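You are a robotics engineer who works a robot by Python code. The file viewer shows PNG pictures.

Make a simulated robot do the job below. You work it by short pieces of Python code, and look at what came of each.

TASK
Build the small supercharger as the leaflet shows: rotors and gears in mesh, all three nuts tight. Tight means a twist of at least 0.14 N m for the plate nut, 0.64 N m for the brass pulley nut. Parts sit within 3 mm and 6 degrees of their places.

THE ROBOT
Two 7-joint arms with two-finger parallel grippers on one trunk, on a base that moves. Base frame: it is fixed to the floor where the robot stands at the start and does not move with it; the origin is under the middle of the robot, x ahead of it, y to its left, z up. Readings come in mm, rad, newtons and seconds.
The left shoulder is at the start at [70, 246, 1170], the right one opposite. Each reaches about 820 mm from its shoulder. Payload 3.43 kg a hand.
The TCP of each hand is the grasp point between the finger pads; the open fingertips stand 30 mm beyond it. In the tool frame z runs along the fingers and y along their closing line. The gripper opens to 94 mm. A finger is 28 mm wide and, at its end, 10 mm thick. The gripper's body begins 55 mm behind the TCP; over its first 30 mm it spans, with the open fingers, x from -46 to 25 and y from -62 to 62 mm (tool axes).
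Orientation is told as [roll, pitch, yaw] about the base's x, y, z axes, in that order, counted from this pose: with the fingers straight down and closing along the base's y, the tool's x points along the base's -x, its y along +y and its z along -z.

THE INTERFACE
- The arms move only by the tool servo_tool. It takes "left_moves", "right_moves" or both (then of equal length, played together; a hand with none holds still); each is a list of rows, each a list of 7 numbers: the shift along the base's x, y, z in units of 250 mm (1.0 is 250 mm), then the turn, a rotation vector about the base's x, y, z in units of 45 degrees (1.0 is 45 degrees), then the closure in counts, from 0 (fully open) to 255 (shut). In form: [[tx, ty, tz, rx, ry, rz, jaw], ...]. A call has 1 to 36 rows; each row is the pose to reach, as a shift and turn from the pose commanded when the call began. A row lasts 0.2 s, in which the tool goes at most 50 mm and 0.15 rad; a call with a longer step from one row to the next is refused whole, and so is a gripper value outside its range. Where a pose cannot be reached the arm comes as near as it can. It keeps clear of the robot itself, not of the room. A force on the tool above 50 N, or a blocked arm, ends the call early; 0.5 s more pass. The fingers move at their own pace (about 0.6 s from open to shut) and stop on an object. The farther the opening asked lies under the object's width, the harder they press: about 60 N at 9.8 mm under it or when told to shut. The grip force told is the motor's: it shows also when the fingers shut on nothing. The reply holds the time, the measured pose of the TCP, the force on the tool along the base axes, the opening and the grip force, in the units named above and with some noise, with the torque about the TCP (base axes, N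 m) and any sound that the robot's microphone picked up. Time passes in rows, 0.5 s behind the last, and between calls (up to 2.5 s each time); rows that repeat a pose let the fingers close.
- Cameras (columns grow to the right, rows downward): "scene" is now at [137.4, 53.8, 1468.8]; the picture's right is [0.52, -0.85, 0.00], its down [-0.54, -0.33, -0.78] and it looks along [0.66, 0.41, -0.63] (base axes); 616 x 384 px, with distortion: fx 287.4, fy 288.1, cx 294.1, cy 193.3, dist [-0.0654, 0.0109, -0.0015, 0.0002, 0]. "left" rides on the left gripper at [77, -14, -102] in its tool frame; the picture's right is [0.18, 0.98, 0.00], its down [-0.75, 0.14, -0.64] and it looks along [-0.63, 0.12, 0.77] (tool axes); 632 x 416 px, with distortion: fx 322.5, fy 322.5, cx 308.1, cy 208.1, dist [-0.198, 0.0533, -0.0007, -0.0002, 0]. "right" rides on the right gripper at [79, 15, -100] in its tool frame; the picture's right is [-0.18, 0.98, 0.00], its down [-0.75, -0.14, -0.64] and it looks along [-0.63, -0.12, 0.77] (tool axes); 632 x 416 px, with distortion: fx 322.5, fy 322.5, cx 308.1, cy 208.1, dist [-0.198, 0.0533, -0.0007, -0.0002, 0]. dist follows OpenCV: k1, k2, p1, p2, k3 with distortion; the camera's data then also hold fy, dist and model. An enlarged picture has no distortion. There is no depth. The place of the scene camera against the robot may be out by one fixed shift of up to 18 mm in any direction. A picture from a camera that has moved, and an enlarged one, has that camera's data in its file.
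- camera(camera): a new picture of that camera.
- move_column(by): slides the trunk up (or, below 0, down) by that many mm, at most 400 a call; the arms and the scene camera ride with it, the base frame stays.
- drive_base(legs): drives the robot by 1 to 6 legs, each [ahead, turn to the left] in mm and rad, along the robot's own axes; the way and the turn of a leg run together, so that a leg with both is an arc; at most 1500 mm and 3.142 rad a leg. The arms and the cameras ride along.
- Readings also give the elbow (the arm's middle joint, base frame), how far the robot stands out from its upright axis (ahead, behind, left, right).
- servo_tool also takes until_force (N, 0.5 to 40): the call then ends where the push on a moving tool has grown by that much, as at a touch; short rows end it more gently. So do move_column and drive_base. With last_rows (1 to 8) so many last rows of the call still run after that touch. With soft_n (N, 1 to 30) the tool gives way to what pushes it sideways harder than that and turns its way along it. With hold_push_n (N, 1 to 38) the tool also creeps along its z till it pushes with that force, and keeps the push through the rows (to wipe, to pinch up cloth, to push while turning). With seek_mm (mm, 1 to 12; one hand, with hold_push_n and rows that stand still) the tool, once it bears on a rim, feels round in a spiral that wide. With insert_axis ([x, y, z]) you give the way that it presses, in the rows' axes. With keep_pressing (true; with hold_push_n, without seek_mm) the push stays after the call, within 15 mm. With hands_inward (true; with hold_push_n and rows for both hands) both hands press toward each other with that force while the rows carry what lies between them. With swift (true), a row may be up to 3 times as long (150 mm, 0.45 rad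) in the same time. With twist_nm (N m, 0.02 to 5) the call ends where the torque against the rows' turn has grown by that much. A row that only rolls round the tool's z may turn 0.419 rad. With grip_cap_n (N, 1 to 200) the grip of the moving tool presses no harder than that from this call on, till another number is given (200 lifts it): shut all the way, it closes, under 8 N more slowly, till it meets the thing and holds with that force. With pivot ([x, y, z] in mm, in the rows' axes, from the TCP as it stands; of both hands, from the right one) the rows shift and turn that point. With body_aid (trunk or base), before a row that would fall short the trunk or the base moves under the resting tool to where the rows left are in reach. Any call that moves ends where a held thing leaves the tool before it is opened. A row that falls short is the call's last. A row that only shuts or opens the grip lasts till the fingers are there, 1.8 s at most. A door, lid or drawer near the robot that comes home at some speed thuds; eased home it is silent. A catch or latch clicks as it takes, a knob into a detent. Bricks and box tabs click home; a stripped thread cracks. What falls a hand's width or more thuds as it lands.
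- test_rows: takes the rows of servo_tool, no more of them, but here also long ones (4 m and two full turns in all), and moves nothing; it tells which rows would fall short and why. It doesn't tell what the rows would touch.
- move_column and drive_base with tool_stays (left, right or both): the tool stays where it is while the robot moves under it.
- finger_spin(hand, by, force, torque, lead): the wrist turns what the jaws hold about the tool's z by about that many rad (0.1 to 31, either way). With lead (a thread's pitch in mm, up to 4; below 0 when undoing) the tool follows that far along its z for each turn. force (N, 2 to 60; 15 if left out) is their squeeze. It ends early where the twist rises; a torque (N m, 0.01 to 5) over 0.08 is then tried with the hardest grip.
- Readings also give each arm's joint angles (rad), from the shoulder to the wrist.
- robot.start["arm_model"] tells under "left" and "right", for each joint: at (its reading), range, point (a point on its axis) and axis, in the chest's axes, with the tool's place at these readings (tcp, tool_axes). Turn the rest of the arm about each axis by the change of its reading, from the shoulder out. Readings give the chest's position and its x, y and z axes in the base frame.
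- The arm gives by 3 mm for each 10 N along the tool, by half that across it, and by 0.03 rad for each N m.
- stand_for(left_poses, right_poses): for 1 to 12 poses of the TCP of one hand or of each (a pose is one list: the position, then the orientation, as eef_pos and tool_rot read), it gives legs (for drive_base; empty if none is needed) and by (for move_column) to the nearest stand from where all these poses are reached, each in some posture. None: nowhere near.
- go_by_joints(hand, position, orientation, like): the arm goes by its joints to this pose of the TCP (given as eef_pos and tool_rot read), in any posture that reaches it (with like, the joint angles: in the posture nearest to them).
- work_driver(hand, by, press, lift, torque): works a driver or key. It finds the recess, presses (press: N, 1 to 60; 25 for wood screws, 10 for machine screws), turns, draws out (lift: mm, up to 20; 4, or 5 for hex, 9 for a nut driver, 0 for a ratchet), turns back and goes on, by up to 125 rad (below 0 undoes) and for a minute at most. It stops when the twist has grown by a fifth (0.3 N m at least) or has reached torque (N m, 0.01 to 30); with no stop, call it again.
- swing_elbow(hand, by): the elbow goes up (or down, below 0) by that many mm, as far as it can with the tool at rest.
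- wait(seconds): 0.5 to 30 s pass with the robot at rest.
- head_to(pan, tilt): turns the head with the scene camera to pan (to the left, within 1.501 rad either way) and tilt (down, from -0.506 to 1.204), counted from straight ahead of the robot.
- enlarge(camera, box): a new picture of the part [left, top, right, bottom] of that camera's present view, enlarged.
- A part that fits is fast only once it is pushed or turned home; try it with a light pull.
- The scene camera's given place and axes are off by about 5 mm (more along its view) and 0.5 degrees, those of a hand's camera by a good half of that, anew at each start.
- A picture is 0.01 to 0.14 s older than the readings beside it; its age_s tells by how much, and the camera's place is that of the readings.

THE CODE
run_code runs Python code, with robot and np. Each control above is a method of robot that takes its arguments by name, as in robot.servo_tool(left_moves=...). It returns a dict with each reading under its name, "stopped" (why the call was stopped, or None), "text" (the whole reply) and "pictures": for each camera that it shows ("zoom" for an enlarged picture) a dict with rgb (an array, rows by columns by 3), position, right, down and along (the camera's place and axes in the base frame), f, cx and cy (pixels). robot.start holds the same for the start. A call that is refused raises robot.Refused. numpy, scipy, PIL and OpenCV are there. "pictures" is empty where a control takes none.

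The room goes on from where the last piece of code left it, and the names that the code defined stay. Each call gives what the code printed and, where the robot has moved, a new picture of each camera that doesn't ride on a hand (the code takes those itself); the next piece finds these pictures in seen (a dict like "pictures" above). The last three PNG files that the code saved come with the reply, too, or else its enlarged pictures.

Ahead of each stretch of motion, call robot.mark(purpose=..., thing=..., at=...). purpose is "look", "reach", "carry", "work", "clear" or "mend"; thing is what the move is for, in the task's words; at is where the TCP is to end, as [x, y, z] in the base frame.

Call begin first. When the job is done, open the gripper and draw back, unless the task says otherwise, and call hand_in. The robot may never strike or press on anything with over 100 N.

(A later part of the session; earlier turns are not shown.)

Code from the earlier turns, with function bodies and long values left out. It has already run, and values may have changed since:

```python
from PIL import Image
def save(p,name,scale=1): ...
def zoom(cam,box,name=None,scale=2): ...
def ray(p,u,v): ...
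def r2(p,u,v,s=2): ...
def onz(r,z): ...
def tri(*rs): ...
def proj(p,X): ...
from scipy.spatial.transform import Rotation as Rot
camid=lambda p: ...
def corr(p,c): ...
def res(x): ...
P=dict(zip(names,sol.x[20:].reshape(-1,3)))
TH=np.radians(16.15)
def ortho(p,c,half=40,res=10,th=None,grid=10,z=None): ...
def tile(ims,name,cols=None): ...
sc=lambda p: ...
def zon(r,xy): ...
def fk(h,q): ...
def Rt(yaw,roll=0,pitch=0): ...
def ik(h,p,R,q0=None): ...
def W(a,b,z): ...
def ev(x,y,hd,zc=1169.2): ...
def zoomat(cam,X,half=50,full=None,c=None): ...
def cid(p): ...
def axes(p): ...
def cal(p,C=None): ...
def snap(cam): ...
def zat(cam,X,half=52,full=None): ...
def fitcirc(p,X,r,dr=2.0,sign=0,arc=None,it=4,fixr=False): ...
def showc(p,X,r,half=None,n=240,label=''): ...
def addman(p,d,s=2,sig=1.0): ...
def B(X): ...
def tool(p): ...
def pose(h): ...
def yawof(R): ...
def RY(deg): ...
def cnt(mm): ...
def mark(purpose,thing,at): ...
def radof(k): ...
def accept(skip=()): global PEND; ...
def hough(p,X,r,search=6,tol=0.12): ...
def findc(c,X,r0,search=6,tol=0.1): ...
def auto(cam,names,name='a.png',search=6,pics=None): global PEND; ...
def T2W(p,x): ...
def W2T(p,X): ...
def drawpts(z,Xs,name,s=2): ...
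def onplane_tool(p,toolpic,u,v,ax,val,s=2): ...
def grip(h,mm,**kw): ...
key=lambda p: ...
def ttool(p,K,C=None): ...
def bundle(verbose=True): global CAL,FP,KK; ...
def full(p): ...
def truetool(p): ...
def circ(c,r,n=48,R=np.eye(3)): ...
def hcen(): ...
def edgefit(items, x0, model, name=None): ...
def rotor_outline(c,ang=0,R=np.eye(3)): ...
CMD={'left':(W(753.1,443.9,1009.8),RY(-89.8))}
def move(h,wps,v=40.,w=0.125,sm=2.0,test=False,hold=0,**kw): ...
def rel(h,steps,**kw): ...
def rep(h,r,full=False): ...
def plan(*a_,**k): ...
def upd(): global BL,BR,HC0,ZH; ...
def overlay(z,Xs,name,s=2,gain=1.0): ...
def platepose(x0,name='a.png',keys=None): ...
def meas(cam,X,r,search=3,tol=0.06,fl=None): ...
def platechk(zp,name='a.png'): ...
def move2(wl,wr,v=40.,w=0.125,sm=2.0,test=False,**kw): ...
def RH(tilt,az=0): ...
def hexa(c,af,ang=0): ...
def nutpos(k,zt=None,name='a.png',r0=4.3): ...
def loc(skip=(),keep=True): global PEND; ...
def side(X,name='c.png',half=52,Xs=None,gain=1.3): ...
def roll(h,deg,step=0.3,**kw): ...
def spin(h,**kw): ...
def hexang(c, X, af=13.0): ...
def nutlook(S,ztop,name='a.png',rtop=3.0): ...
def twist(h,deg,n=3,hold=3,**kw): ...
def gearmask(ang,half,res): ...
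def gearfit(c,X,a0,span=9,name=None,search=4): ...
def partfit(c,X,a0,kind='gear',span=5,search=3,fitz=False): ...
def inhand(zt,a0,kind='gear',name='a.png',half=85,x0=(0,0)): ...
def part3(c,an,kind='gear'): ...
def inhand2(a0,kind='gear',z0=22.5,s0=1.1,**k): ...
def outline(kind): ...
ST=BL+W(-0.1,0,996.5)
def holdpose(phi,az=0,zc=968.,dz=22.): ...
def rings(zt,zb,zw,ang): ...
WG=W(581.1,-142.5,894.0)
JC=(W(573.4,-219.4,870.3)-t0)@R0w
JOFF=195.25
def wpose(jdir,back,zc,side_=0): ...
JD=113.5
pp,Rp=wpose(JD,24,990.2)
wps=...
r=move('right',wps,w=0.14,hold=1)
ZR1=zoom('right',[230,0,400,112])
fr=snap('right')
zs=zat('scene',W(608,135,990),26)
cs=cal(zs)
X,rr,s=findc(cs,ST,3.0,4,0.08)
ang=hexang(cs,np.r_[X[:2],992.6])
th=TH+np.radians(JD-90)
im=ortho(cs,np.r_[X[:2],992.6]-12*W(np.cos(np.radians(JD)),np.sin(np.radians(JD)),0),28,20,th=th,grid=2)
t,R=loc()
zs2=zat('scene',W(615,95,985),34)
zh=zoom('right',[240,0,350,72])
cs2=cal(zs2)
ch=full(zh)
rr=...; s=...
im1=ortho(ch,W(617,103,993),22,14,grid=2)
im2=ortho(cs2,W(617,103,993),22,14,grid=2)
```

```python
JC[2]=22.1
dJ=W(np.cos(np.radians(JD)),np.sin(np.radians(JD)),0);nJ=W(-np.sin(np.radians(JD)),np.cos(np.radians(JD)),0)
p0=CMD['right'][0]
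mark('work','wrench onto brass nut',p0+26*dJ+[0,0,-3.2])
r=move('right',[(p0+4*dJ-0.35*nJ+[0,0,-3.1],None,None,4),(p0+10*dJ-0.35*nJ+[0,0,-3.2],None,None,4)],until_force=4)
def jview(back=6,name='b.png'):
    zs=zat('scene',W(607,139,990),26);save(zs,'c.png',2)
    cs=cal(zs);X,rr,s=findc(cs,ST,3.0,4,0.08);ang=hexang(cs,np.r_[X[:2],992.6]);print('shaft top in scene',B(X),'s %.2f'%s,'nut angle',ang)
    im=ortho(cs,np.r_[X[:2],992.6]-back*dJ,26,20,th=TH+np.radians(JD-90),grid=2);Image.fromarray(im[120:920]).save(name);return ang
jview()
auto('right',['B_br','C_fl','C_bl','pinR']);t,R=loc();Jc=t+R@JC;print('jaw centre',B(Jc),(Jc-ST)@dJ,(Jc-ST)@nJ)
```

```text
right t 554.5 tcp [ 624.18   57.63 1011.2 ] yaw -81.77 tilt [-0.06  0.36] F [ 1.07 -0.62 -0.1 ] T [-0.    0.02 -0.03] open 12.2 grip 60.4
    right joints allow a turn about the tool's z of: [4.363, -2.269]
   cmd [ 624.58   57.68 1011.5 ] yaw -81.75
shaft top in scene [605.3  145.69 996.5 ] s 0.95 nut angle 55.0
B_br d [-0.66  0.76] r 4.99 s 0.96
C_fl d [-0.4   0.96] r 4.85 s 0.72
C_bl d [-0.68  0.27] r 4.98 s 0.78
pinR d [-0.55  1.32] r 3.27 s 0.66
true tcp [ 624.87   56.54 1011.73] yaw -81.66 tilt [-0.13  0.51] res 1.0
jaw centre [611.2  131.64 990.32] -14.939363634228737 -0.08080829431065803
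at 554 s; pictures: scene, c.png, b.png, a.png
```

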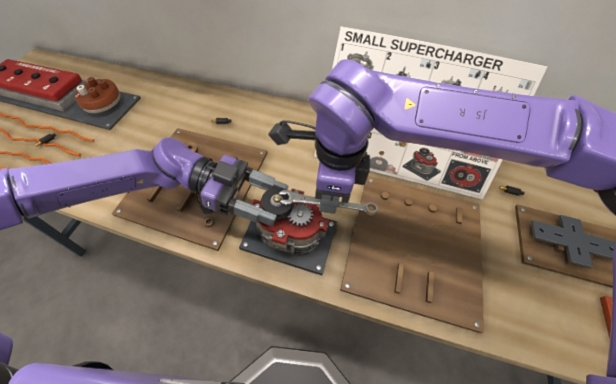

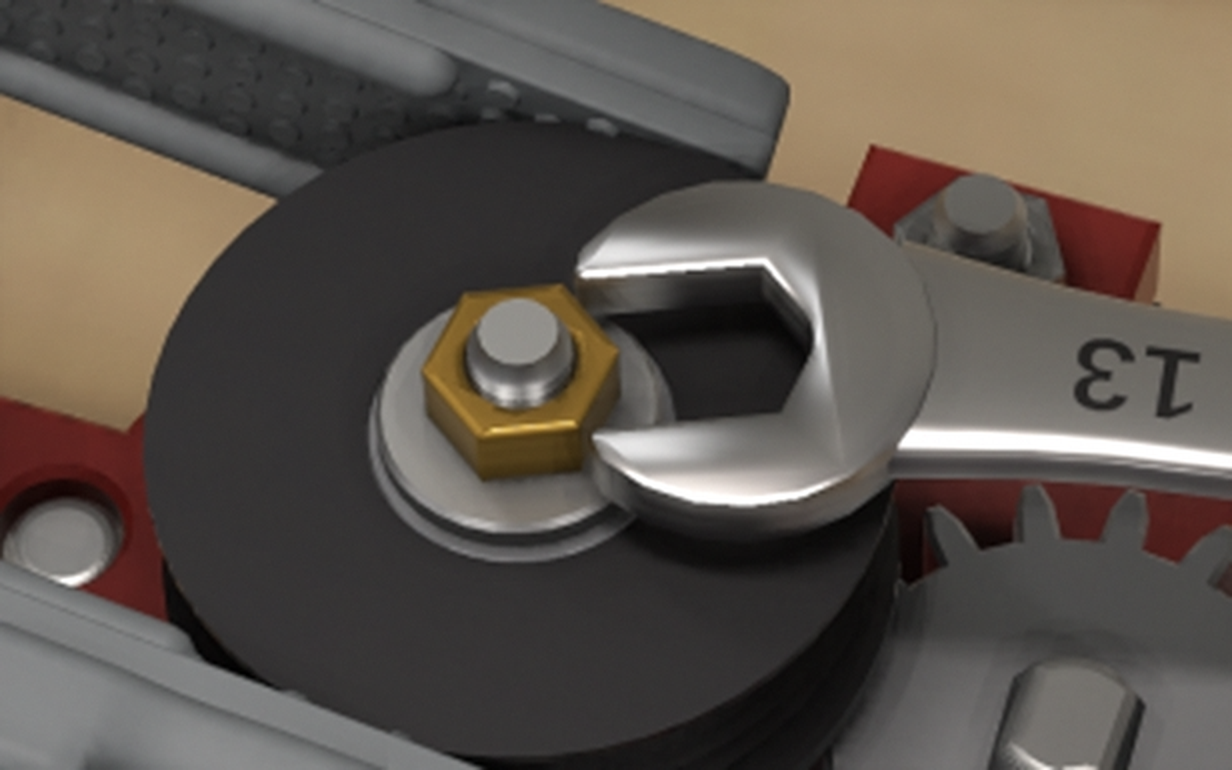

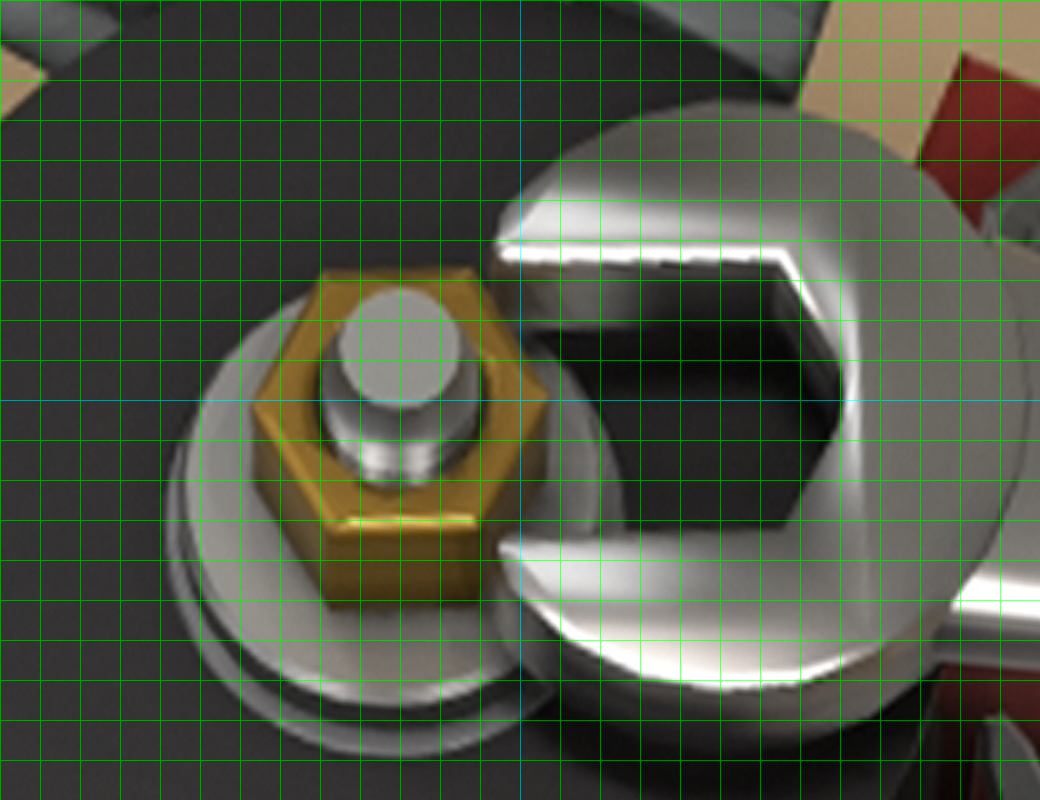

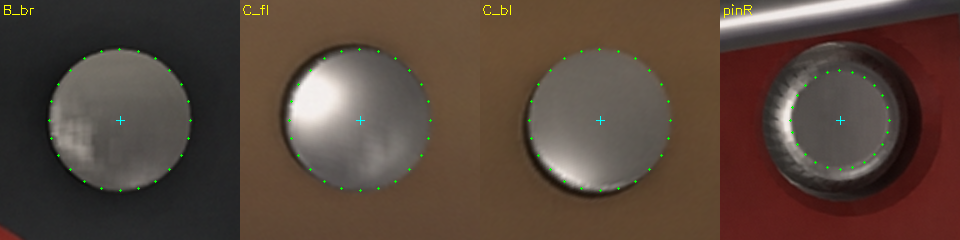

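```python
p0=CMD['right'][0]
r=move('right',[(p0+14.9*dJ,None,None,3)],until_force=5)
print(r['left_wrist_force'],r['left_ft_torque'])
jview(3)
ZR2=zoom('right',[230,0,400,112]);ZR2['cam']='right';save(ZR2,'a.png',2)
```

```text
right t 556.3 tcp [ 619.06   68.57 1011.7 ] yaw -81.74 tilt [-0.07  0.29] F [ 0.88 -0.57 -1.  ] T [ 0.02 -0.01 -0.09] open 12.2 grip 60.4
    right joints allow a turn about the tool's z of: [4.363, -2.443]
   cmd [ 618.64   71.35 1011.5 ] yaw -81.75
[-0.7, 0.1, -0.4] [-0.04, -0.01, -0.03]
shaft top in scene [605.15 145.64 996.5 ] s 0.95 nut angle 55.0
at 556 s; pictures: scene, c.png, b.png, a.png
```

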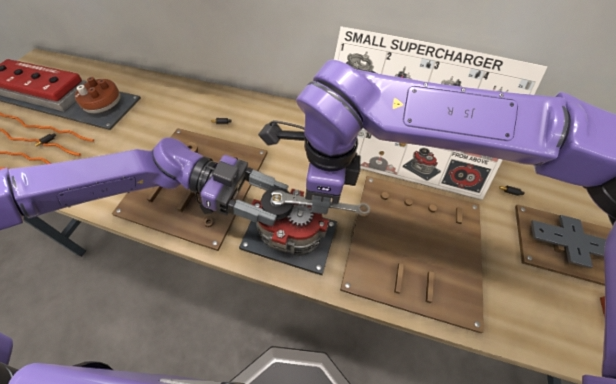

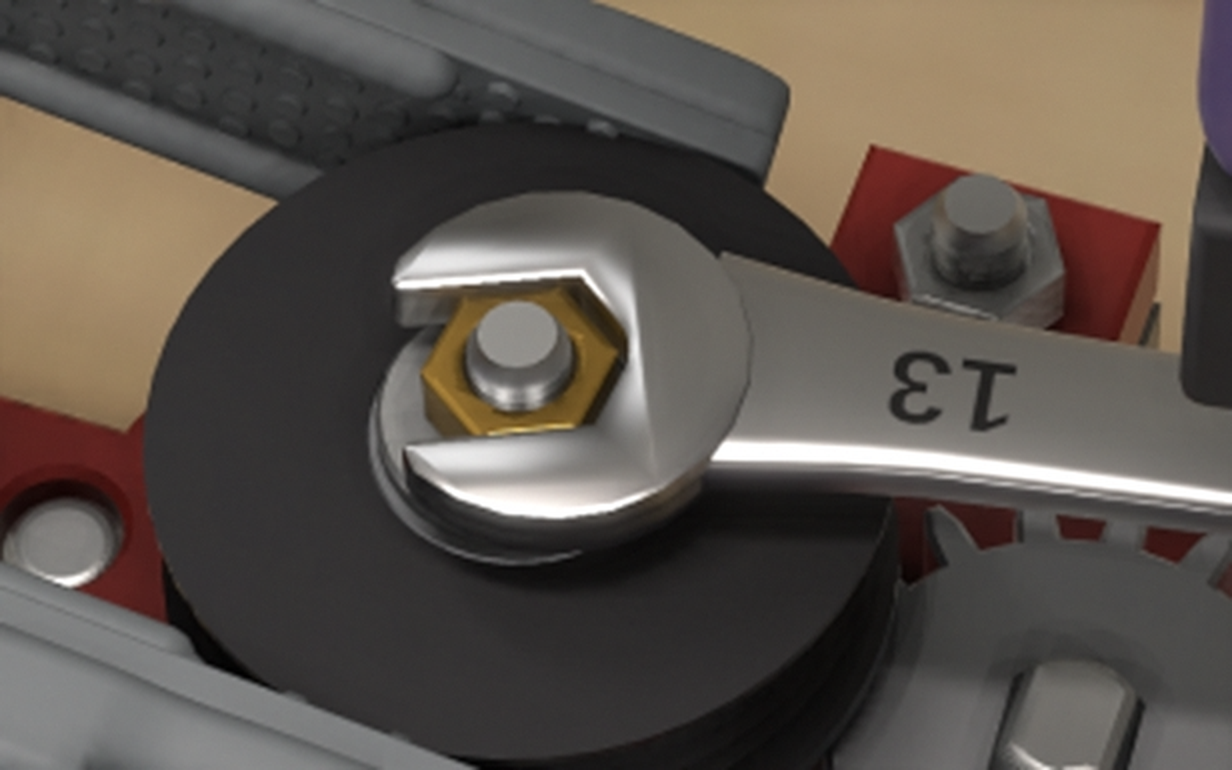

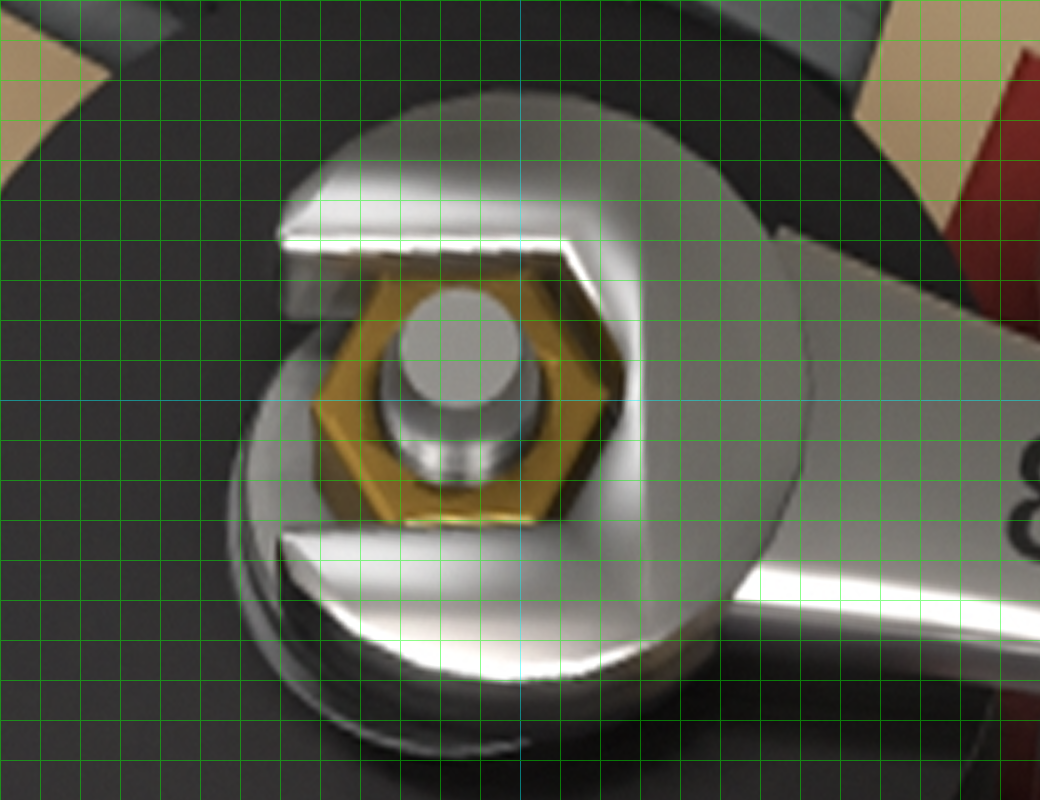

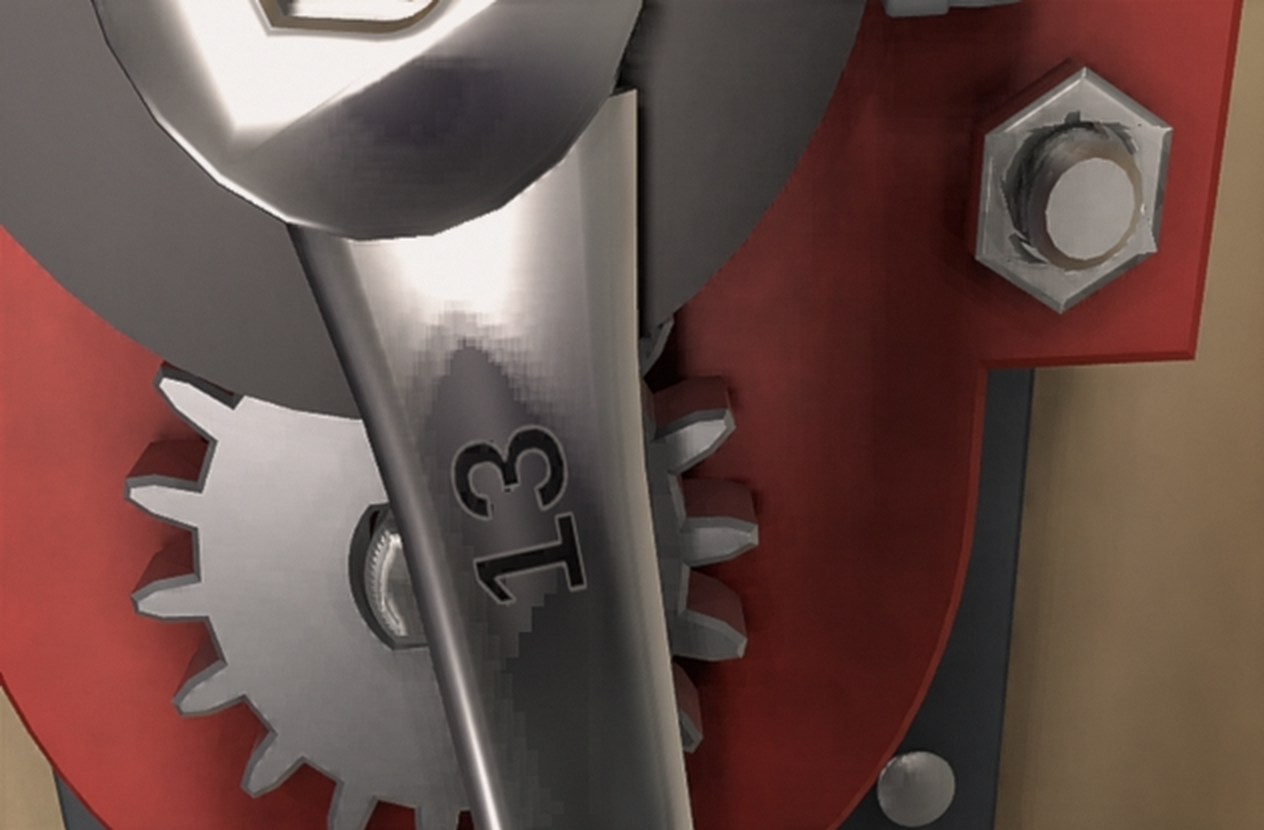

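```python
mark('work','brass nut (tighten with wrench)',W(590,70,1011.5))
def nutT(r):
    out=[]
    for h,arm in (('right',-(CMD['right'][1]@JC)),('left',CMD['left'][0]-ST)):
        F=np.array(r.get(h+'_mean force',r[h+'_wrist_force']));F1=np.array(r[h+'_wrist_force']);T=np.array(r[h+'_ft_torque'])
        out.append((round(T[2]+np.cross(arm*1e-3,F)[2],3),round(T[2]+np.cross(arm*1e-3,F1)[2],3),B(F).round(1)))
    print('   about shaft: right',out[0],'left',out[1]);return out[0][0],-out[1][0]
def wturn(deg,shift=np.zeros(3),step=3.0,hold=2):
    p0,R0=CMD['right'];piv=p0+R0@JC;n=max(1,int(np.ceil(abs(deg)/step)));rows=[]
    for k in range(n+hold):
        f_=min(1,(k+1)/n);Rz=Rot.from_euler('z',-np.radians(deg*f_)).as_matrix()
        p=piv+Rz@(p0-piv)+shift*min(1,(k+1)/2)
        rows.append([*map(float,(p-p0)/250),0,0,-deg*f_/45,255])
    r=robot.servo_tool(right_moves=rows);rep('right',r);CMD['right']=(p,Rz@R0)
    return r
r=wturn(12,shift=1.1*dJ);nutT(r)
jview(3)
```

```text
right t 557.5 tcp [ 602.75   69.19 1011.83] yaw -92.72 tilt [0.27 0.65] F [ 3.06 -2.03  2.9 ] T [ 0.1  -0.03  0.29] open 12.2 grip 60.4
    right joints allow a turn about the tool's z of: [4.014, -2.618]
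   about shaft: right (np.float64(0.495), np.float64(0.527), array([ 2.6, -1.9,  2.6])) left (np.float64(-0.436), np.float64(-0.445), array([-1.1,  0.8, -0.1]))
shaft top in scene [604.69 145.99 996.5 ] s 0.94 nut angle 46.0
at 558 s; pictures: scene, c.png, b.png
```

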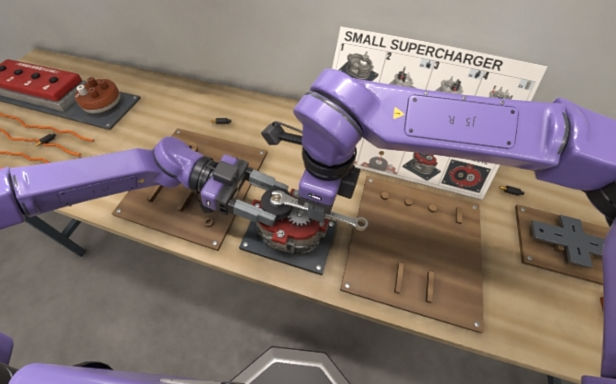

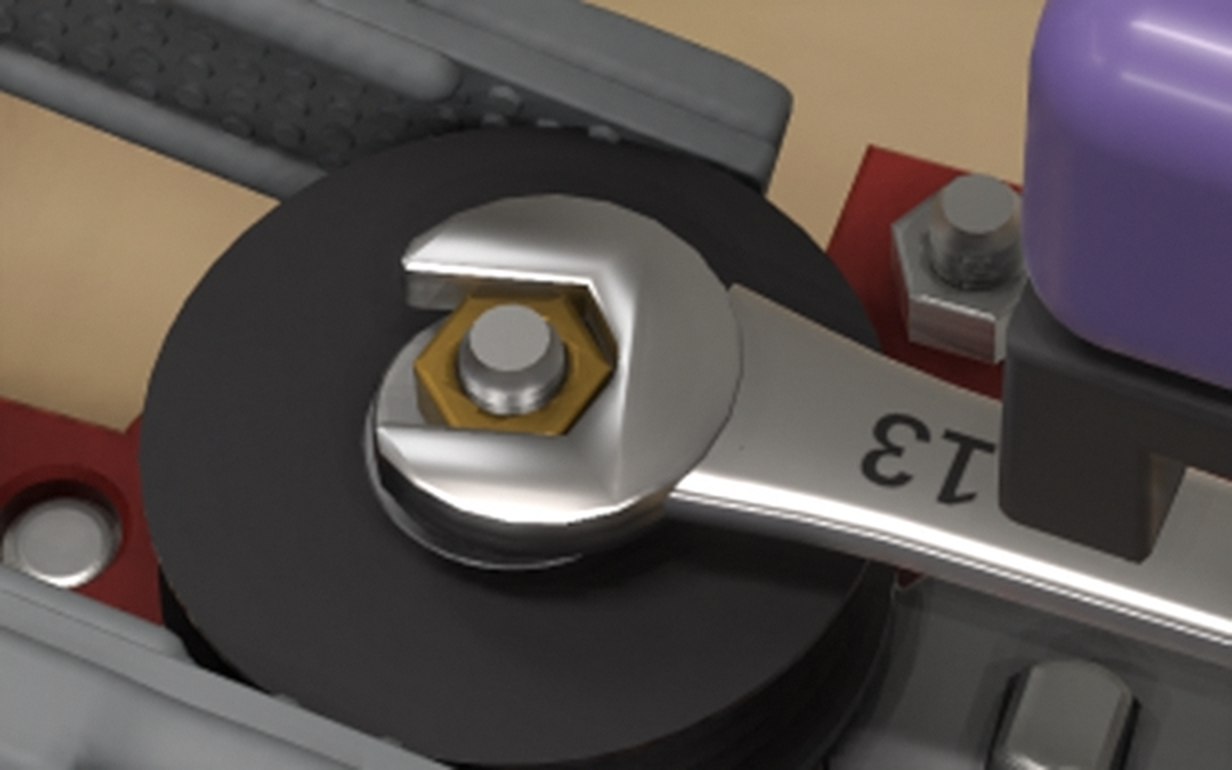

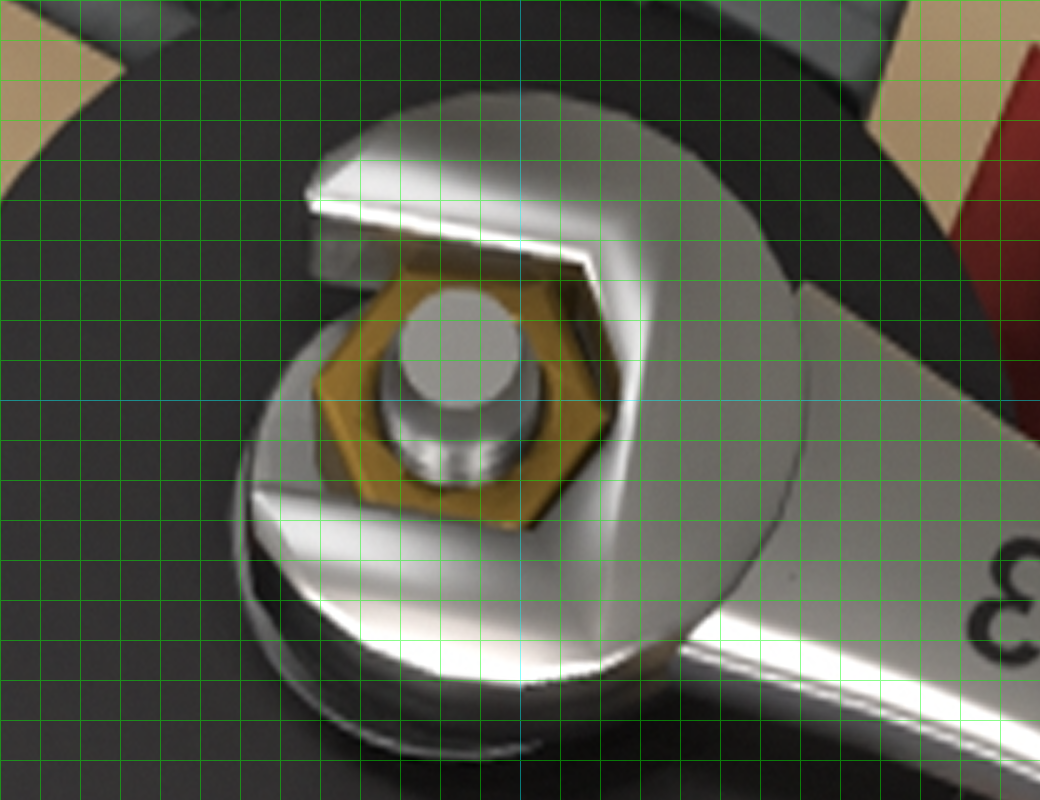

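```python
for k in range(3):
    r=wturn(4,step=2,hold=2);Tr,Tl=nutT(r)
    if r['stopped'] or min(Tr,Tl)>0.82 or max(Tr,Tl)>0.98:break
jview(3)
```

```text
right t 558.4 tcp [ 598.28   68.77 1011.4 ] yaw -96.44 tilt [0.01 0.67] F [ 3.43 -5.05  2.9 ] T [-0.   -0.22  0.62] open 12.2 grip 60.4
    right joints allow a turn about the tool's z of: [4.014, -2.793]
   about shaft: right (np.float64(0.903), np.float64(0.919), array([ 3.2, -5. ,  3.3])) left (np.float64(-0.802), np.float64(-0.8), array([-0.4,  2.7, -0.2]))
right t 559.3 tcp [ 592.47   70.12 1011.81] yaw -100.61 tilt [0.37 0.47] F [ 6.58 -0.66  0.6 ] T [-0.06 -0.23  0.49] open 12.2 grip 59.8
    right joints allow a turn about the tool's z of: [3.84, -2.793]
   about shaft: right (np.float64(0.927), np.float64(0.992), array([ 5.4, -2.4,  1. ])) left (np.float64(-0.922), np.float64(-0.897), array([-0.8,  0.5,  1.3]))
shaft top in scene [604.63 146.32 996.5 ] s 0.93 nut angle 39.0
at 559 s; pictures: scene, c.png, b.png
```

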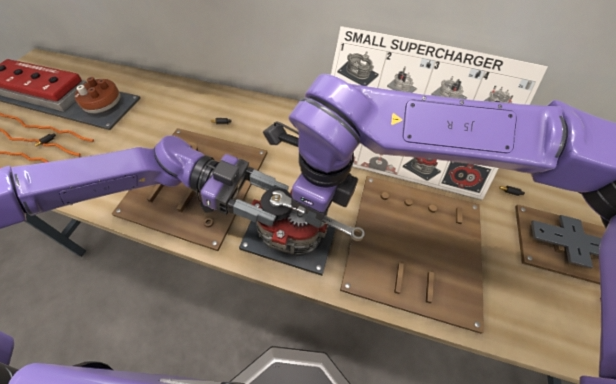

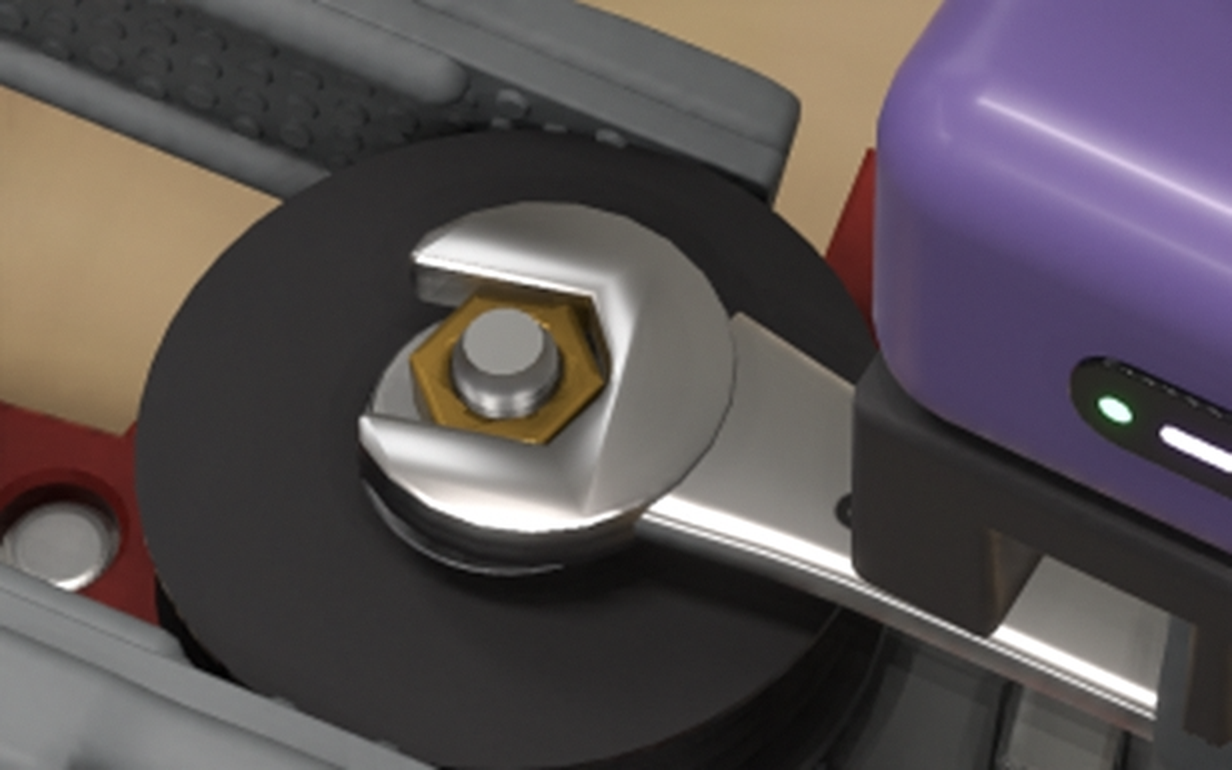

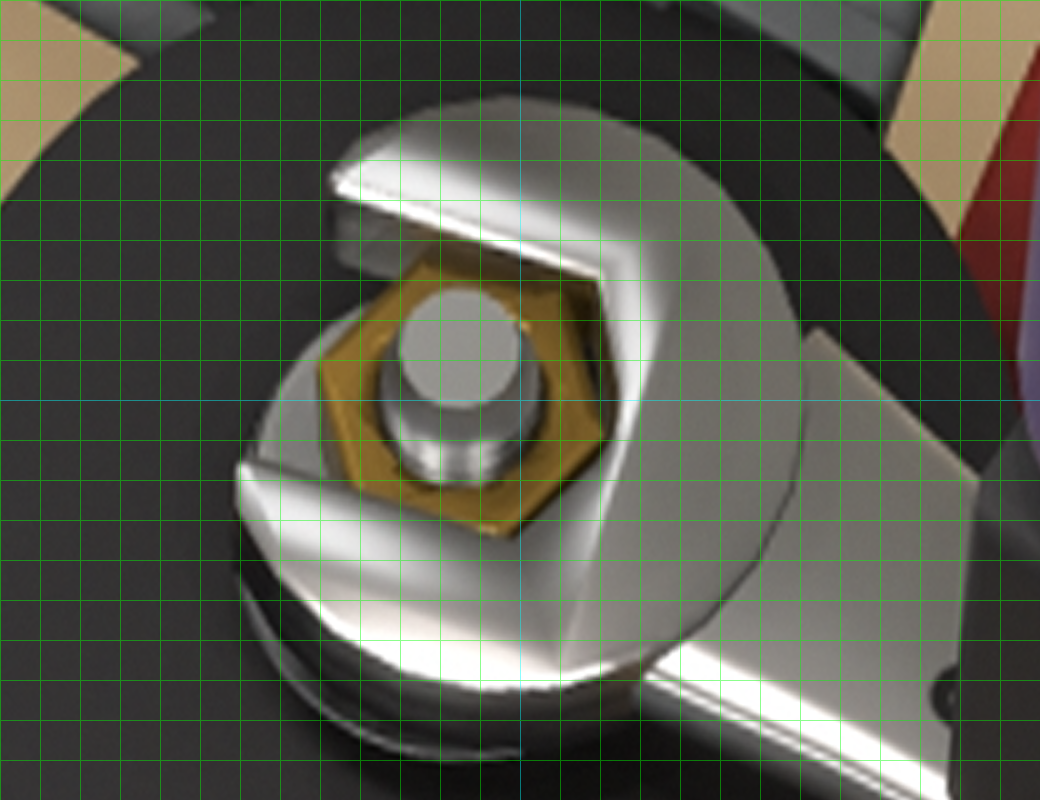

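```python
jd=yawof(CMD['right'][1])+7+JOFF;dO=W(np.cos(np.radians(jd)),np.sin(np.radians(jd)),0);print(jd)
mark('clear','brass nut (wrench off)',CMD['right'][0]+W(9,0,0)-22*dO)
r=wturn(-7,step=2.5,hold=1);Tr,Tl=nutT(r)
if abs(Tr)<0.15:
    p0=CMD['right'][0]
    r=move('right',[(p0-22*dO+[0,0,0.5],None,None,5)],until_force=8);nutT(r)
jview(3)
```

```text
100.5
right t 560.6 tcp [ 599.64   69.41 1012.  ] yaw -94.52 tilt [0.13 0.41] F [ 3.74 -2.54  1.6 ] T [ 0.01 -0.18  0.07] open 12.2 grip 60.2
    right joints allow a turn about the tool's z of: [4.014, -2.618]
   about shaft: right (np.float64(0.364), np.float64(0.364), array([ 3.7, -2.5,  1.6])) left (np.float64(-0.34), np.float64(-0.34), array([-1.9,  1.2,  0.4]))
shaft top in scene [604.74 146.49 996.5 ] s 0.94 nut angle 44.0
at 561 s; pictures: scene, c.png, b.png
```

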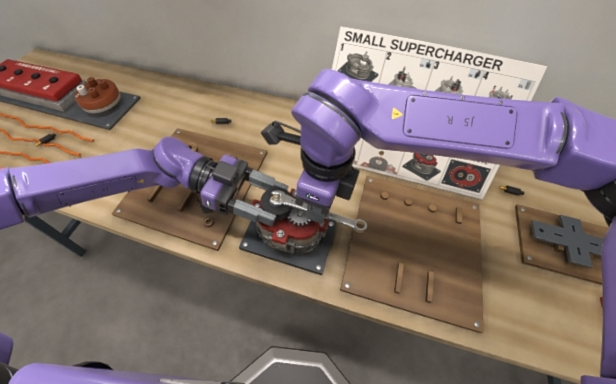

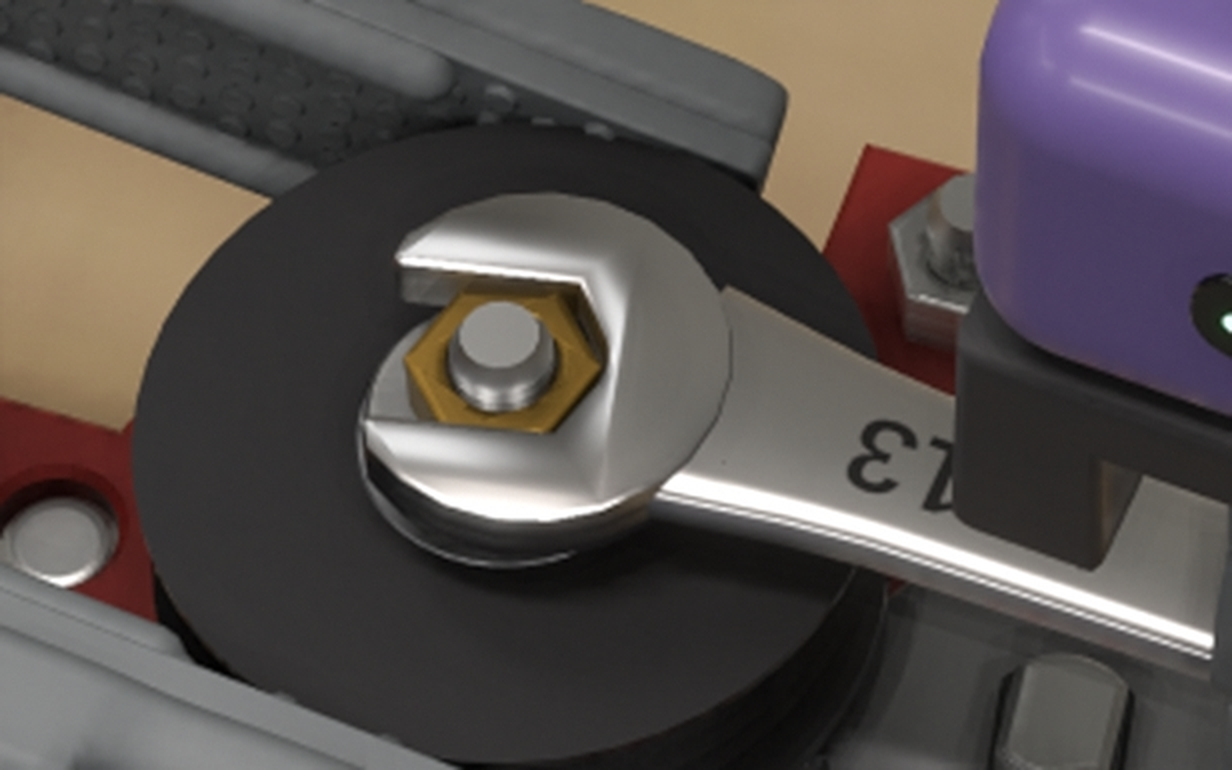

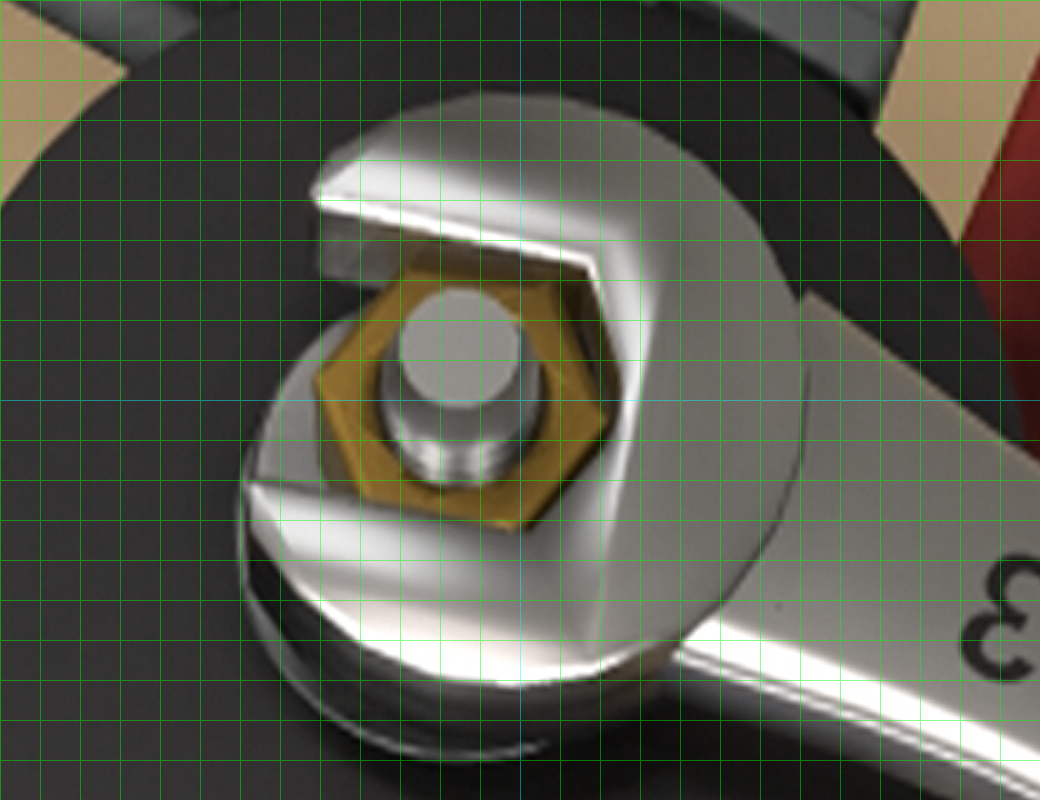

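```python
r=wturn(-5.5,step=2.75,hold=1);Tr,Tl=nutT(r)
jd=yawof(CMD['right'][1])+JOFF;dO=W(np.cos(np.radians(jd)),np.sin(np.radians(jd)),0);print(jd)
if abs(Tr)<0.18:
    p0=CMD['right'][0]
    r=move('right',[(p0-22*dO+[0,0,0.5],None,None,5)],until_force=8);nutT(r)
jview(3)
```

```text
right t 561.6 tcp [ 606.37   68.6  1011.98] yaw -89.50 tilt [-0.15  0.55] F [3.02 0.37 1.1 ] T [ 0.09 -0.08 -0.19] open 12.2 grip 59.7
    right joints allow a turn about the tool's z of: [4.189, -2.443]
   about shaft: right (np.float64(0.041), np.float64(0.041), array([3. , 0.4, 1.1])) left (np.float64(0.016), np.float64(0.016), array([-3.5,  0.2,  0.2]))
105.99999999999999
right t 562.9 tcp [ 609.68   64.91 1011.4 ] yaw -89.18 tilt [-0.16  0.39] F [ 2.33 -2.76  1.9 ] T [ 0.08 -0.04 -0.14] open 12.2 grip 60.1
    right joints allow a turn about the tool's z of: [4.189, -2.443]
    stopped in row 4 (right hand): the force on the tool changed by as much as was asked; the commanded pose now lies on the row's line, as far along as the tool got
   cmd [ 610.08   65.03 1011.65] yaw -89.25
   about shaft: right (np.float64(0.027), np.float64(0.027), array([ 2.3, -2.8,  1.9])) left (np.float64(-0.107), np.float64(-0.107), array([-2. ,  2.1,  0.5]))
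shaft top in scene [604.82 146.7  996.5 ] s 0.93 nut angle 49.5
at 563 s; pictures: scene, c.png, b.png
```

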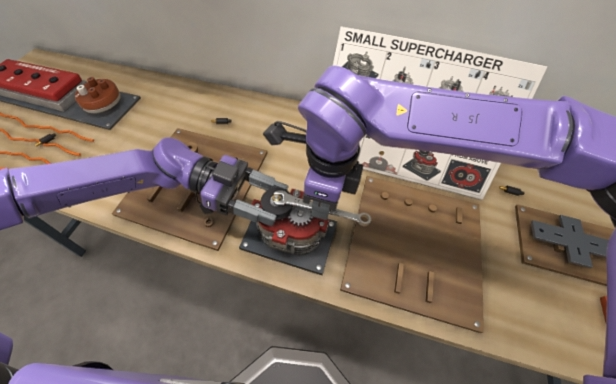

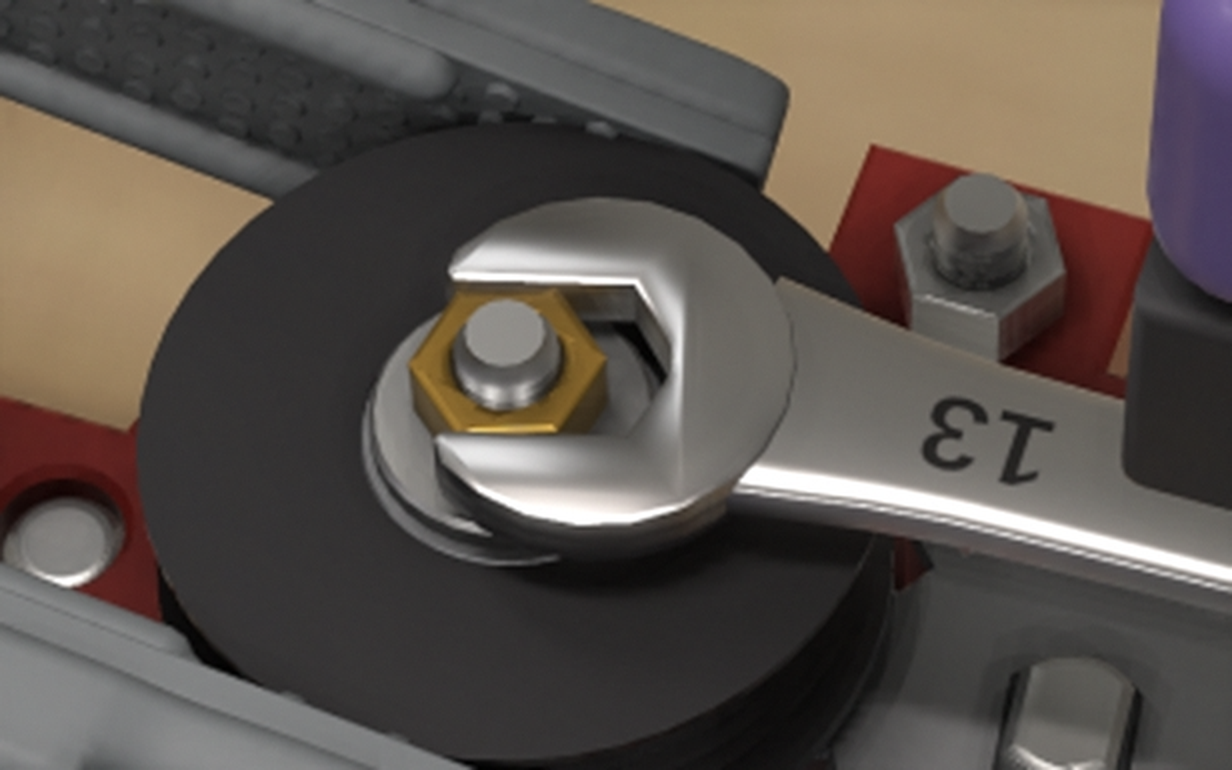

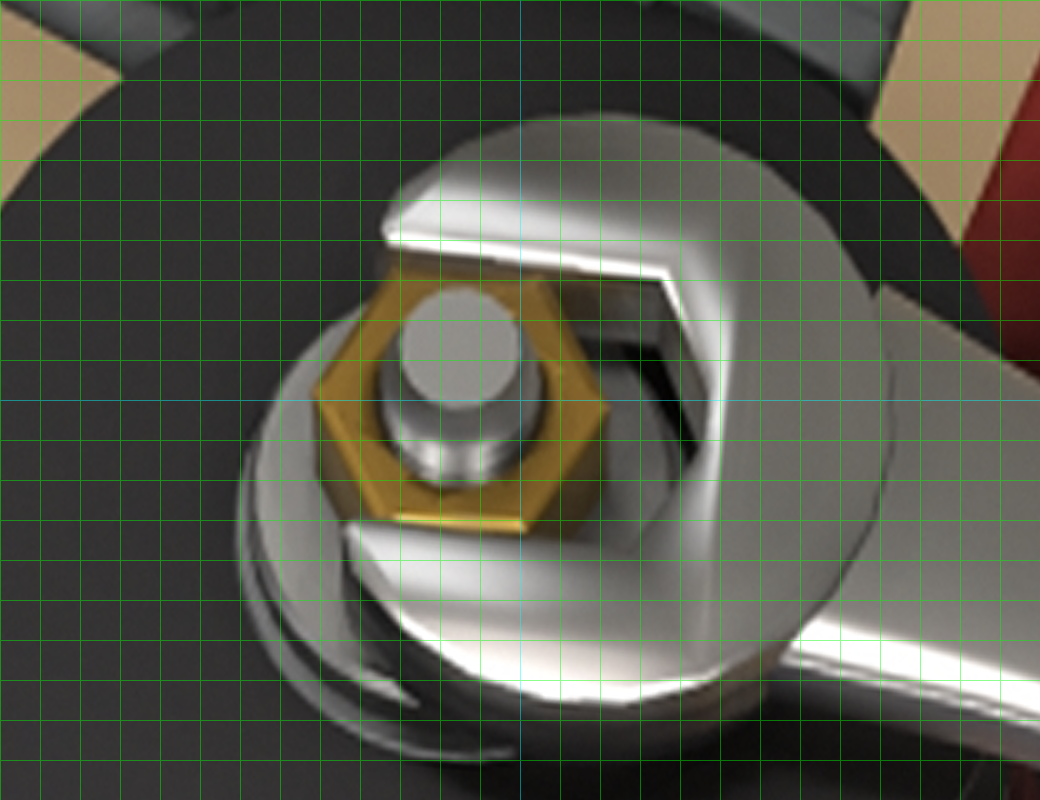

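```python
p0,R0=CMD['right'];piv=p0+R0@JC+5*dO
Rz=Rot.from_euler('z',np.radians(3.0)).as_matrix();p1=piv+Rz@(p0-piv)+W(0.6,0,0);R1=Rz@R0
jd=yawof(R1)+JOFF;dO=W(np.cos(np.radians(jd)),np.sin(np.radians(jd)),0);print(jd)
r=move('right',[(p1,R1,None,2),(p1-17*dO+[0,0,0.5],None,None,5)],until_force=15,sm=0.5);nutT(r)
jview(3)
ZR3=zoom('right',[230,0,400,112]);ZR3['cam']='right';save(ZR3,'a.png',2)
```

```text
109.0
right t 564.9 tcp [ 617.69   49.15 1012.24] yaw -86.06 tilt [-0.21  0.36] F [-0.36 -1.25 -0.1 ] T [-0.02 -0.02  0.  ] open 12.2 grip 60.2
    right joints allow a turn about the tool's z of: [4.189, -2.443]
   cmd [ 620.44   49.33 1012.15] yaw -86.25
   about shaft: right (np.float64(-0.037), np.float64(-0.037), array([-0.4, -1.2, -0.1])) left (np.float64(-0.027), np.float64(-0.027), array([-0.1,  0.7,  1.3]))
shaft top in scene [605.14 145.56 996.5 ] s 0.95 nut angle 51.0
at 565 s; pictures: scene, c.png, b.png, a.png
```

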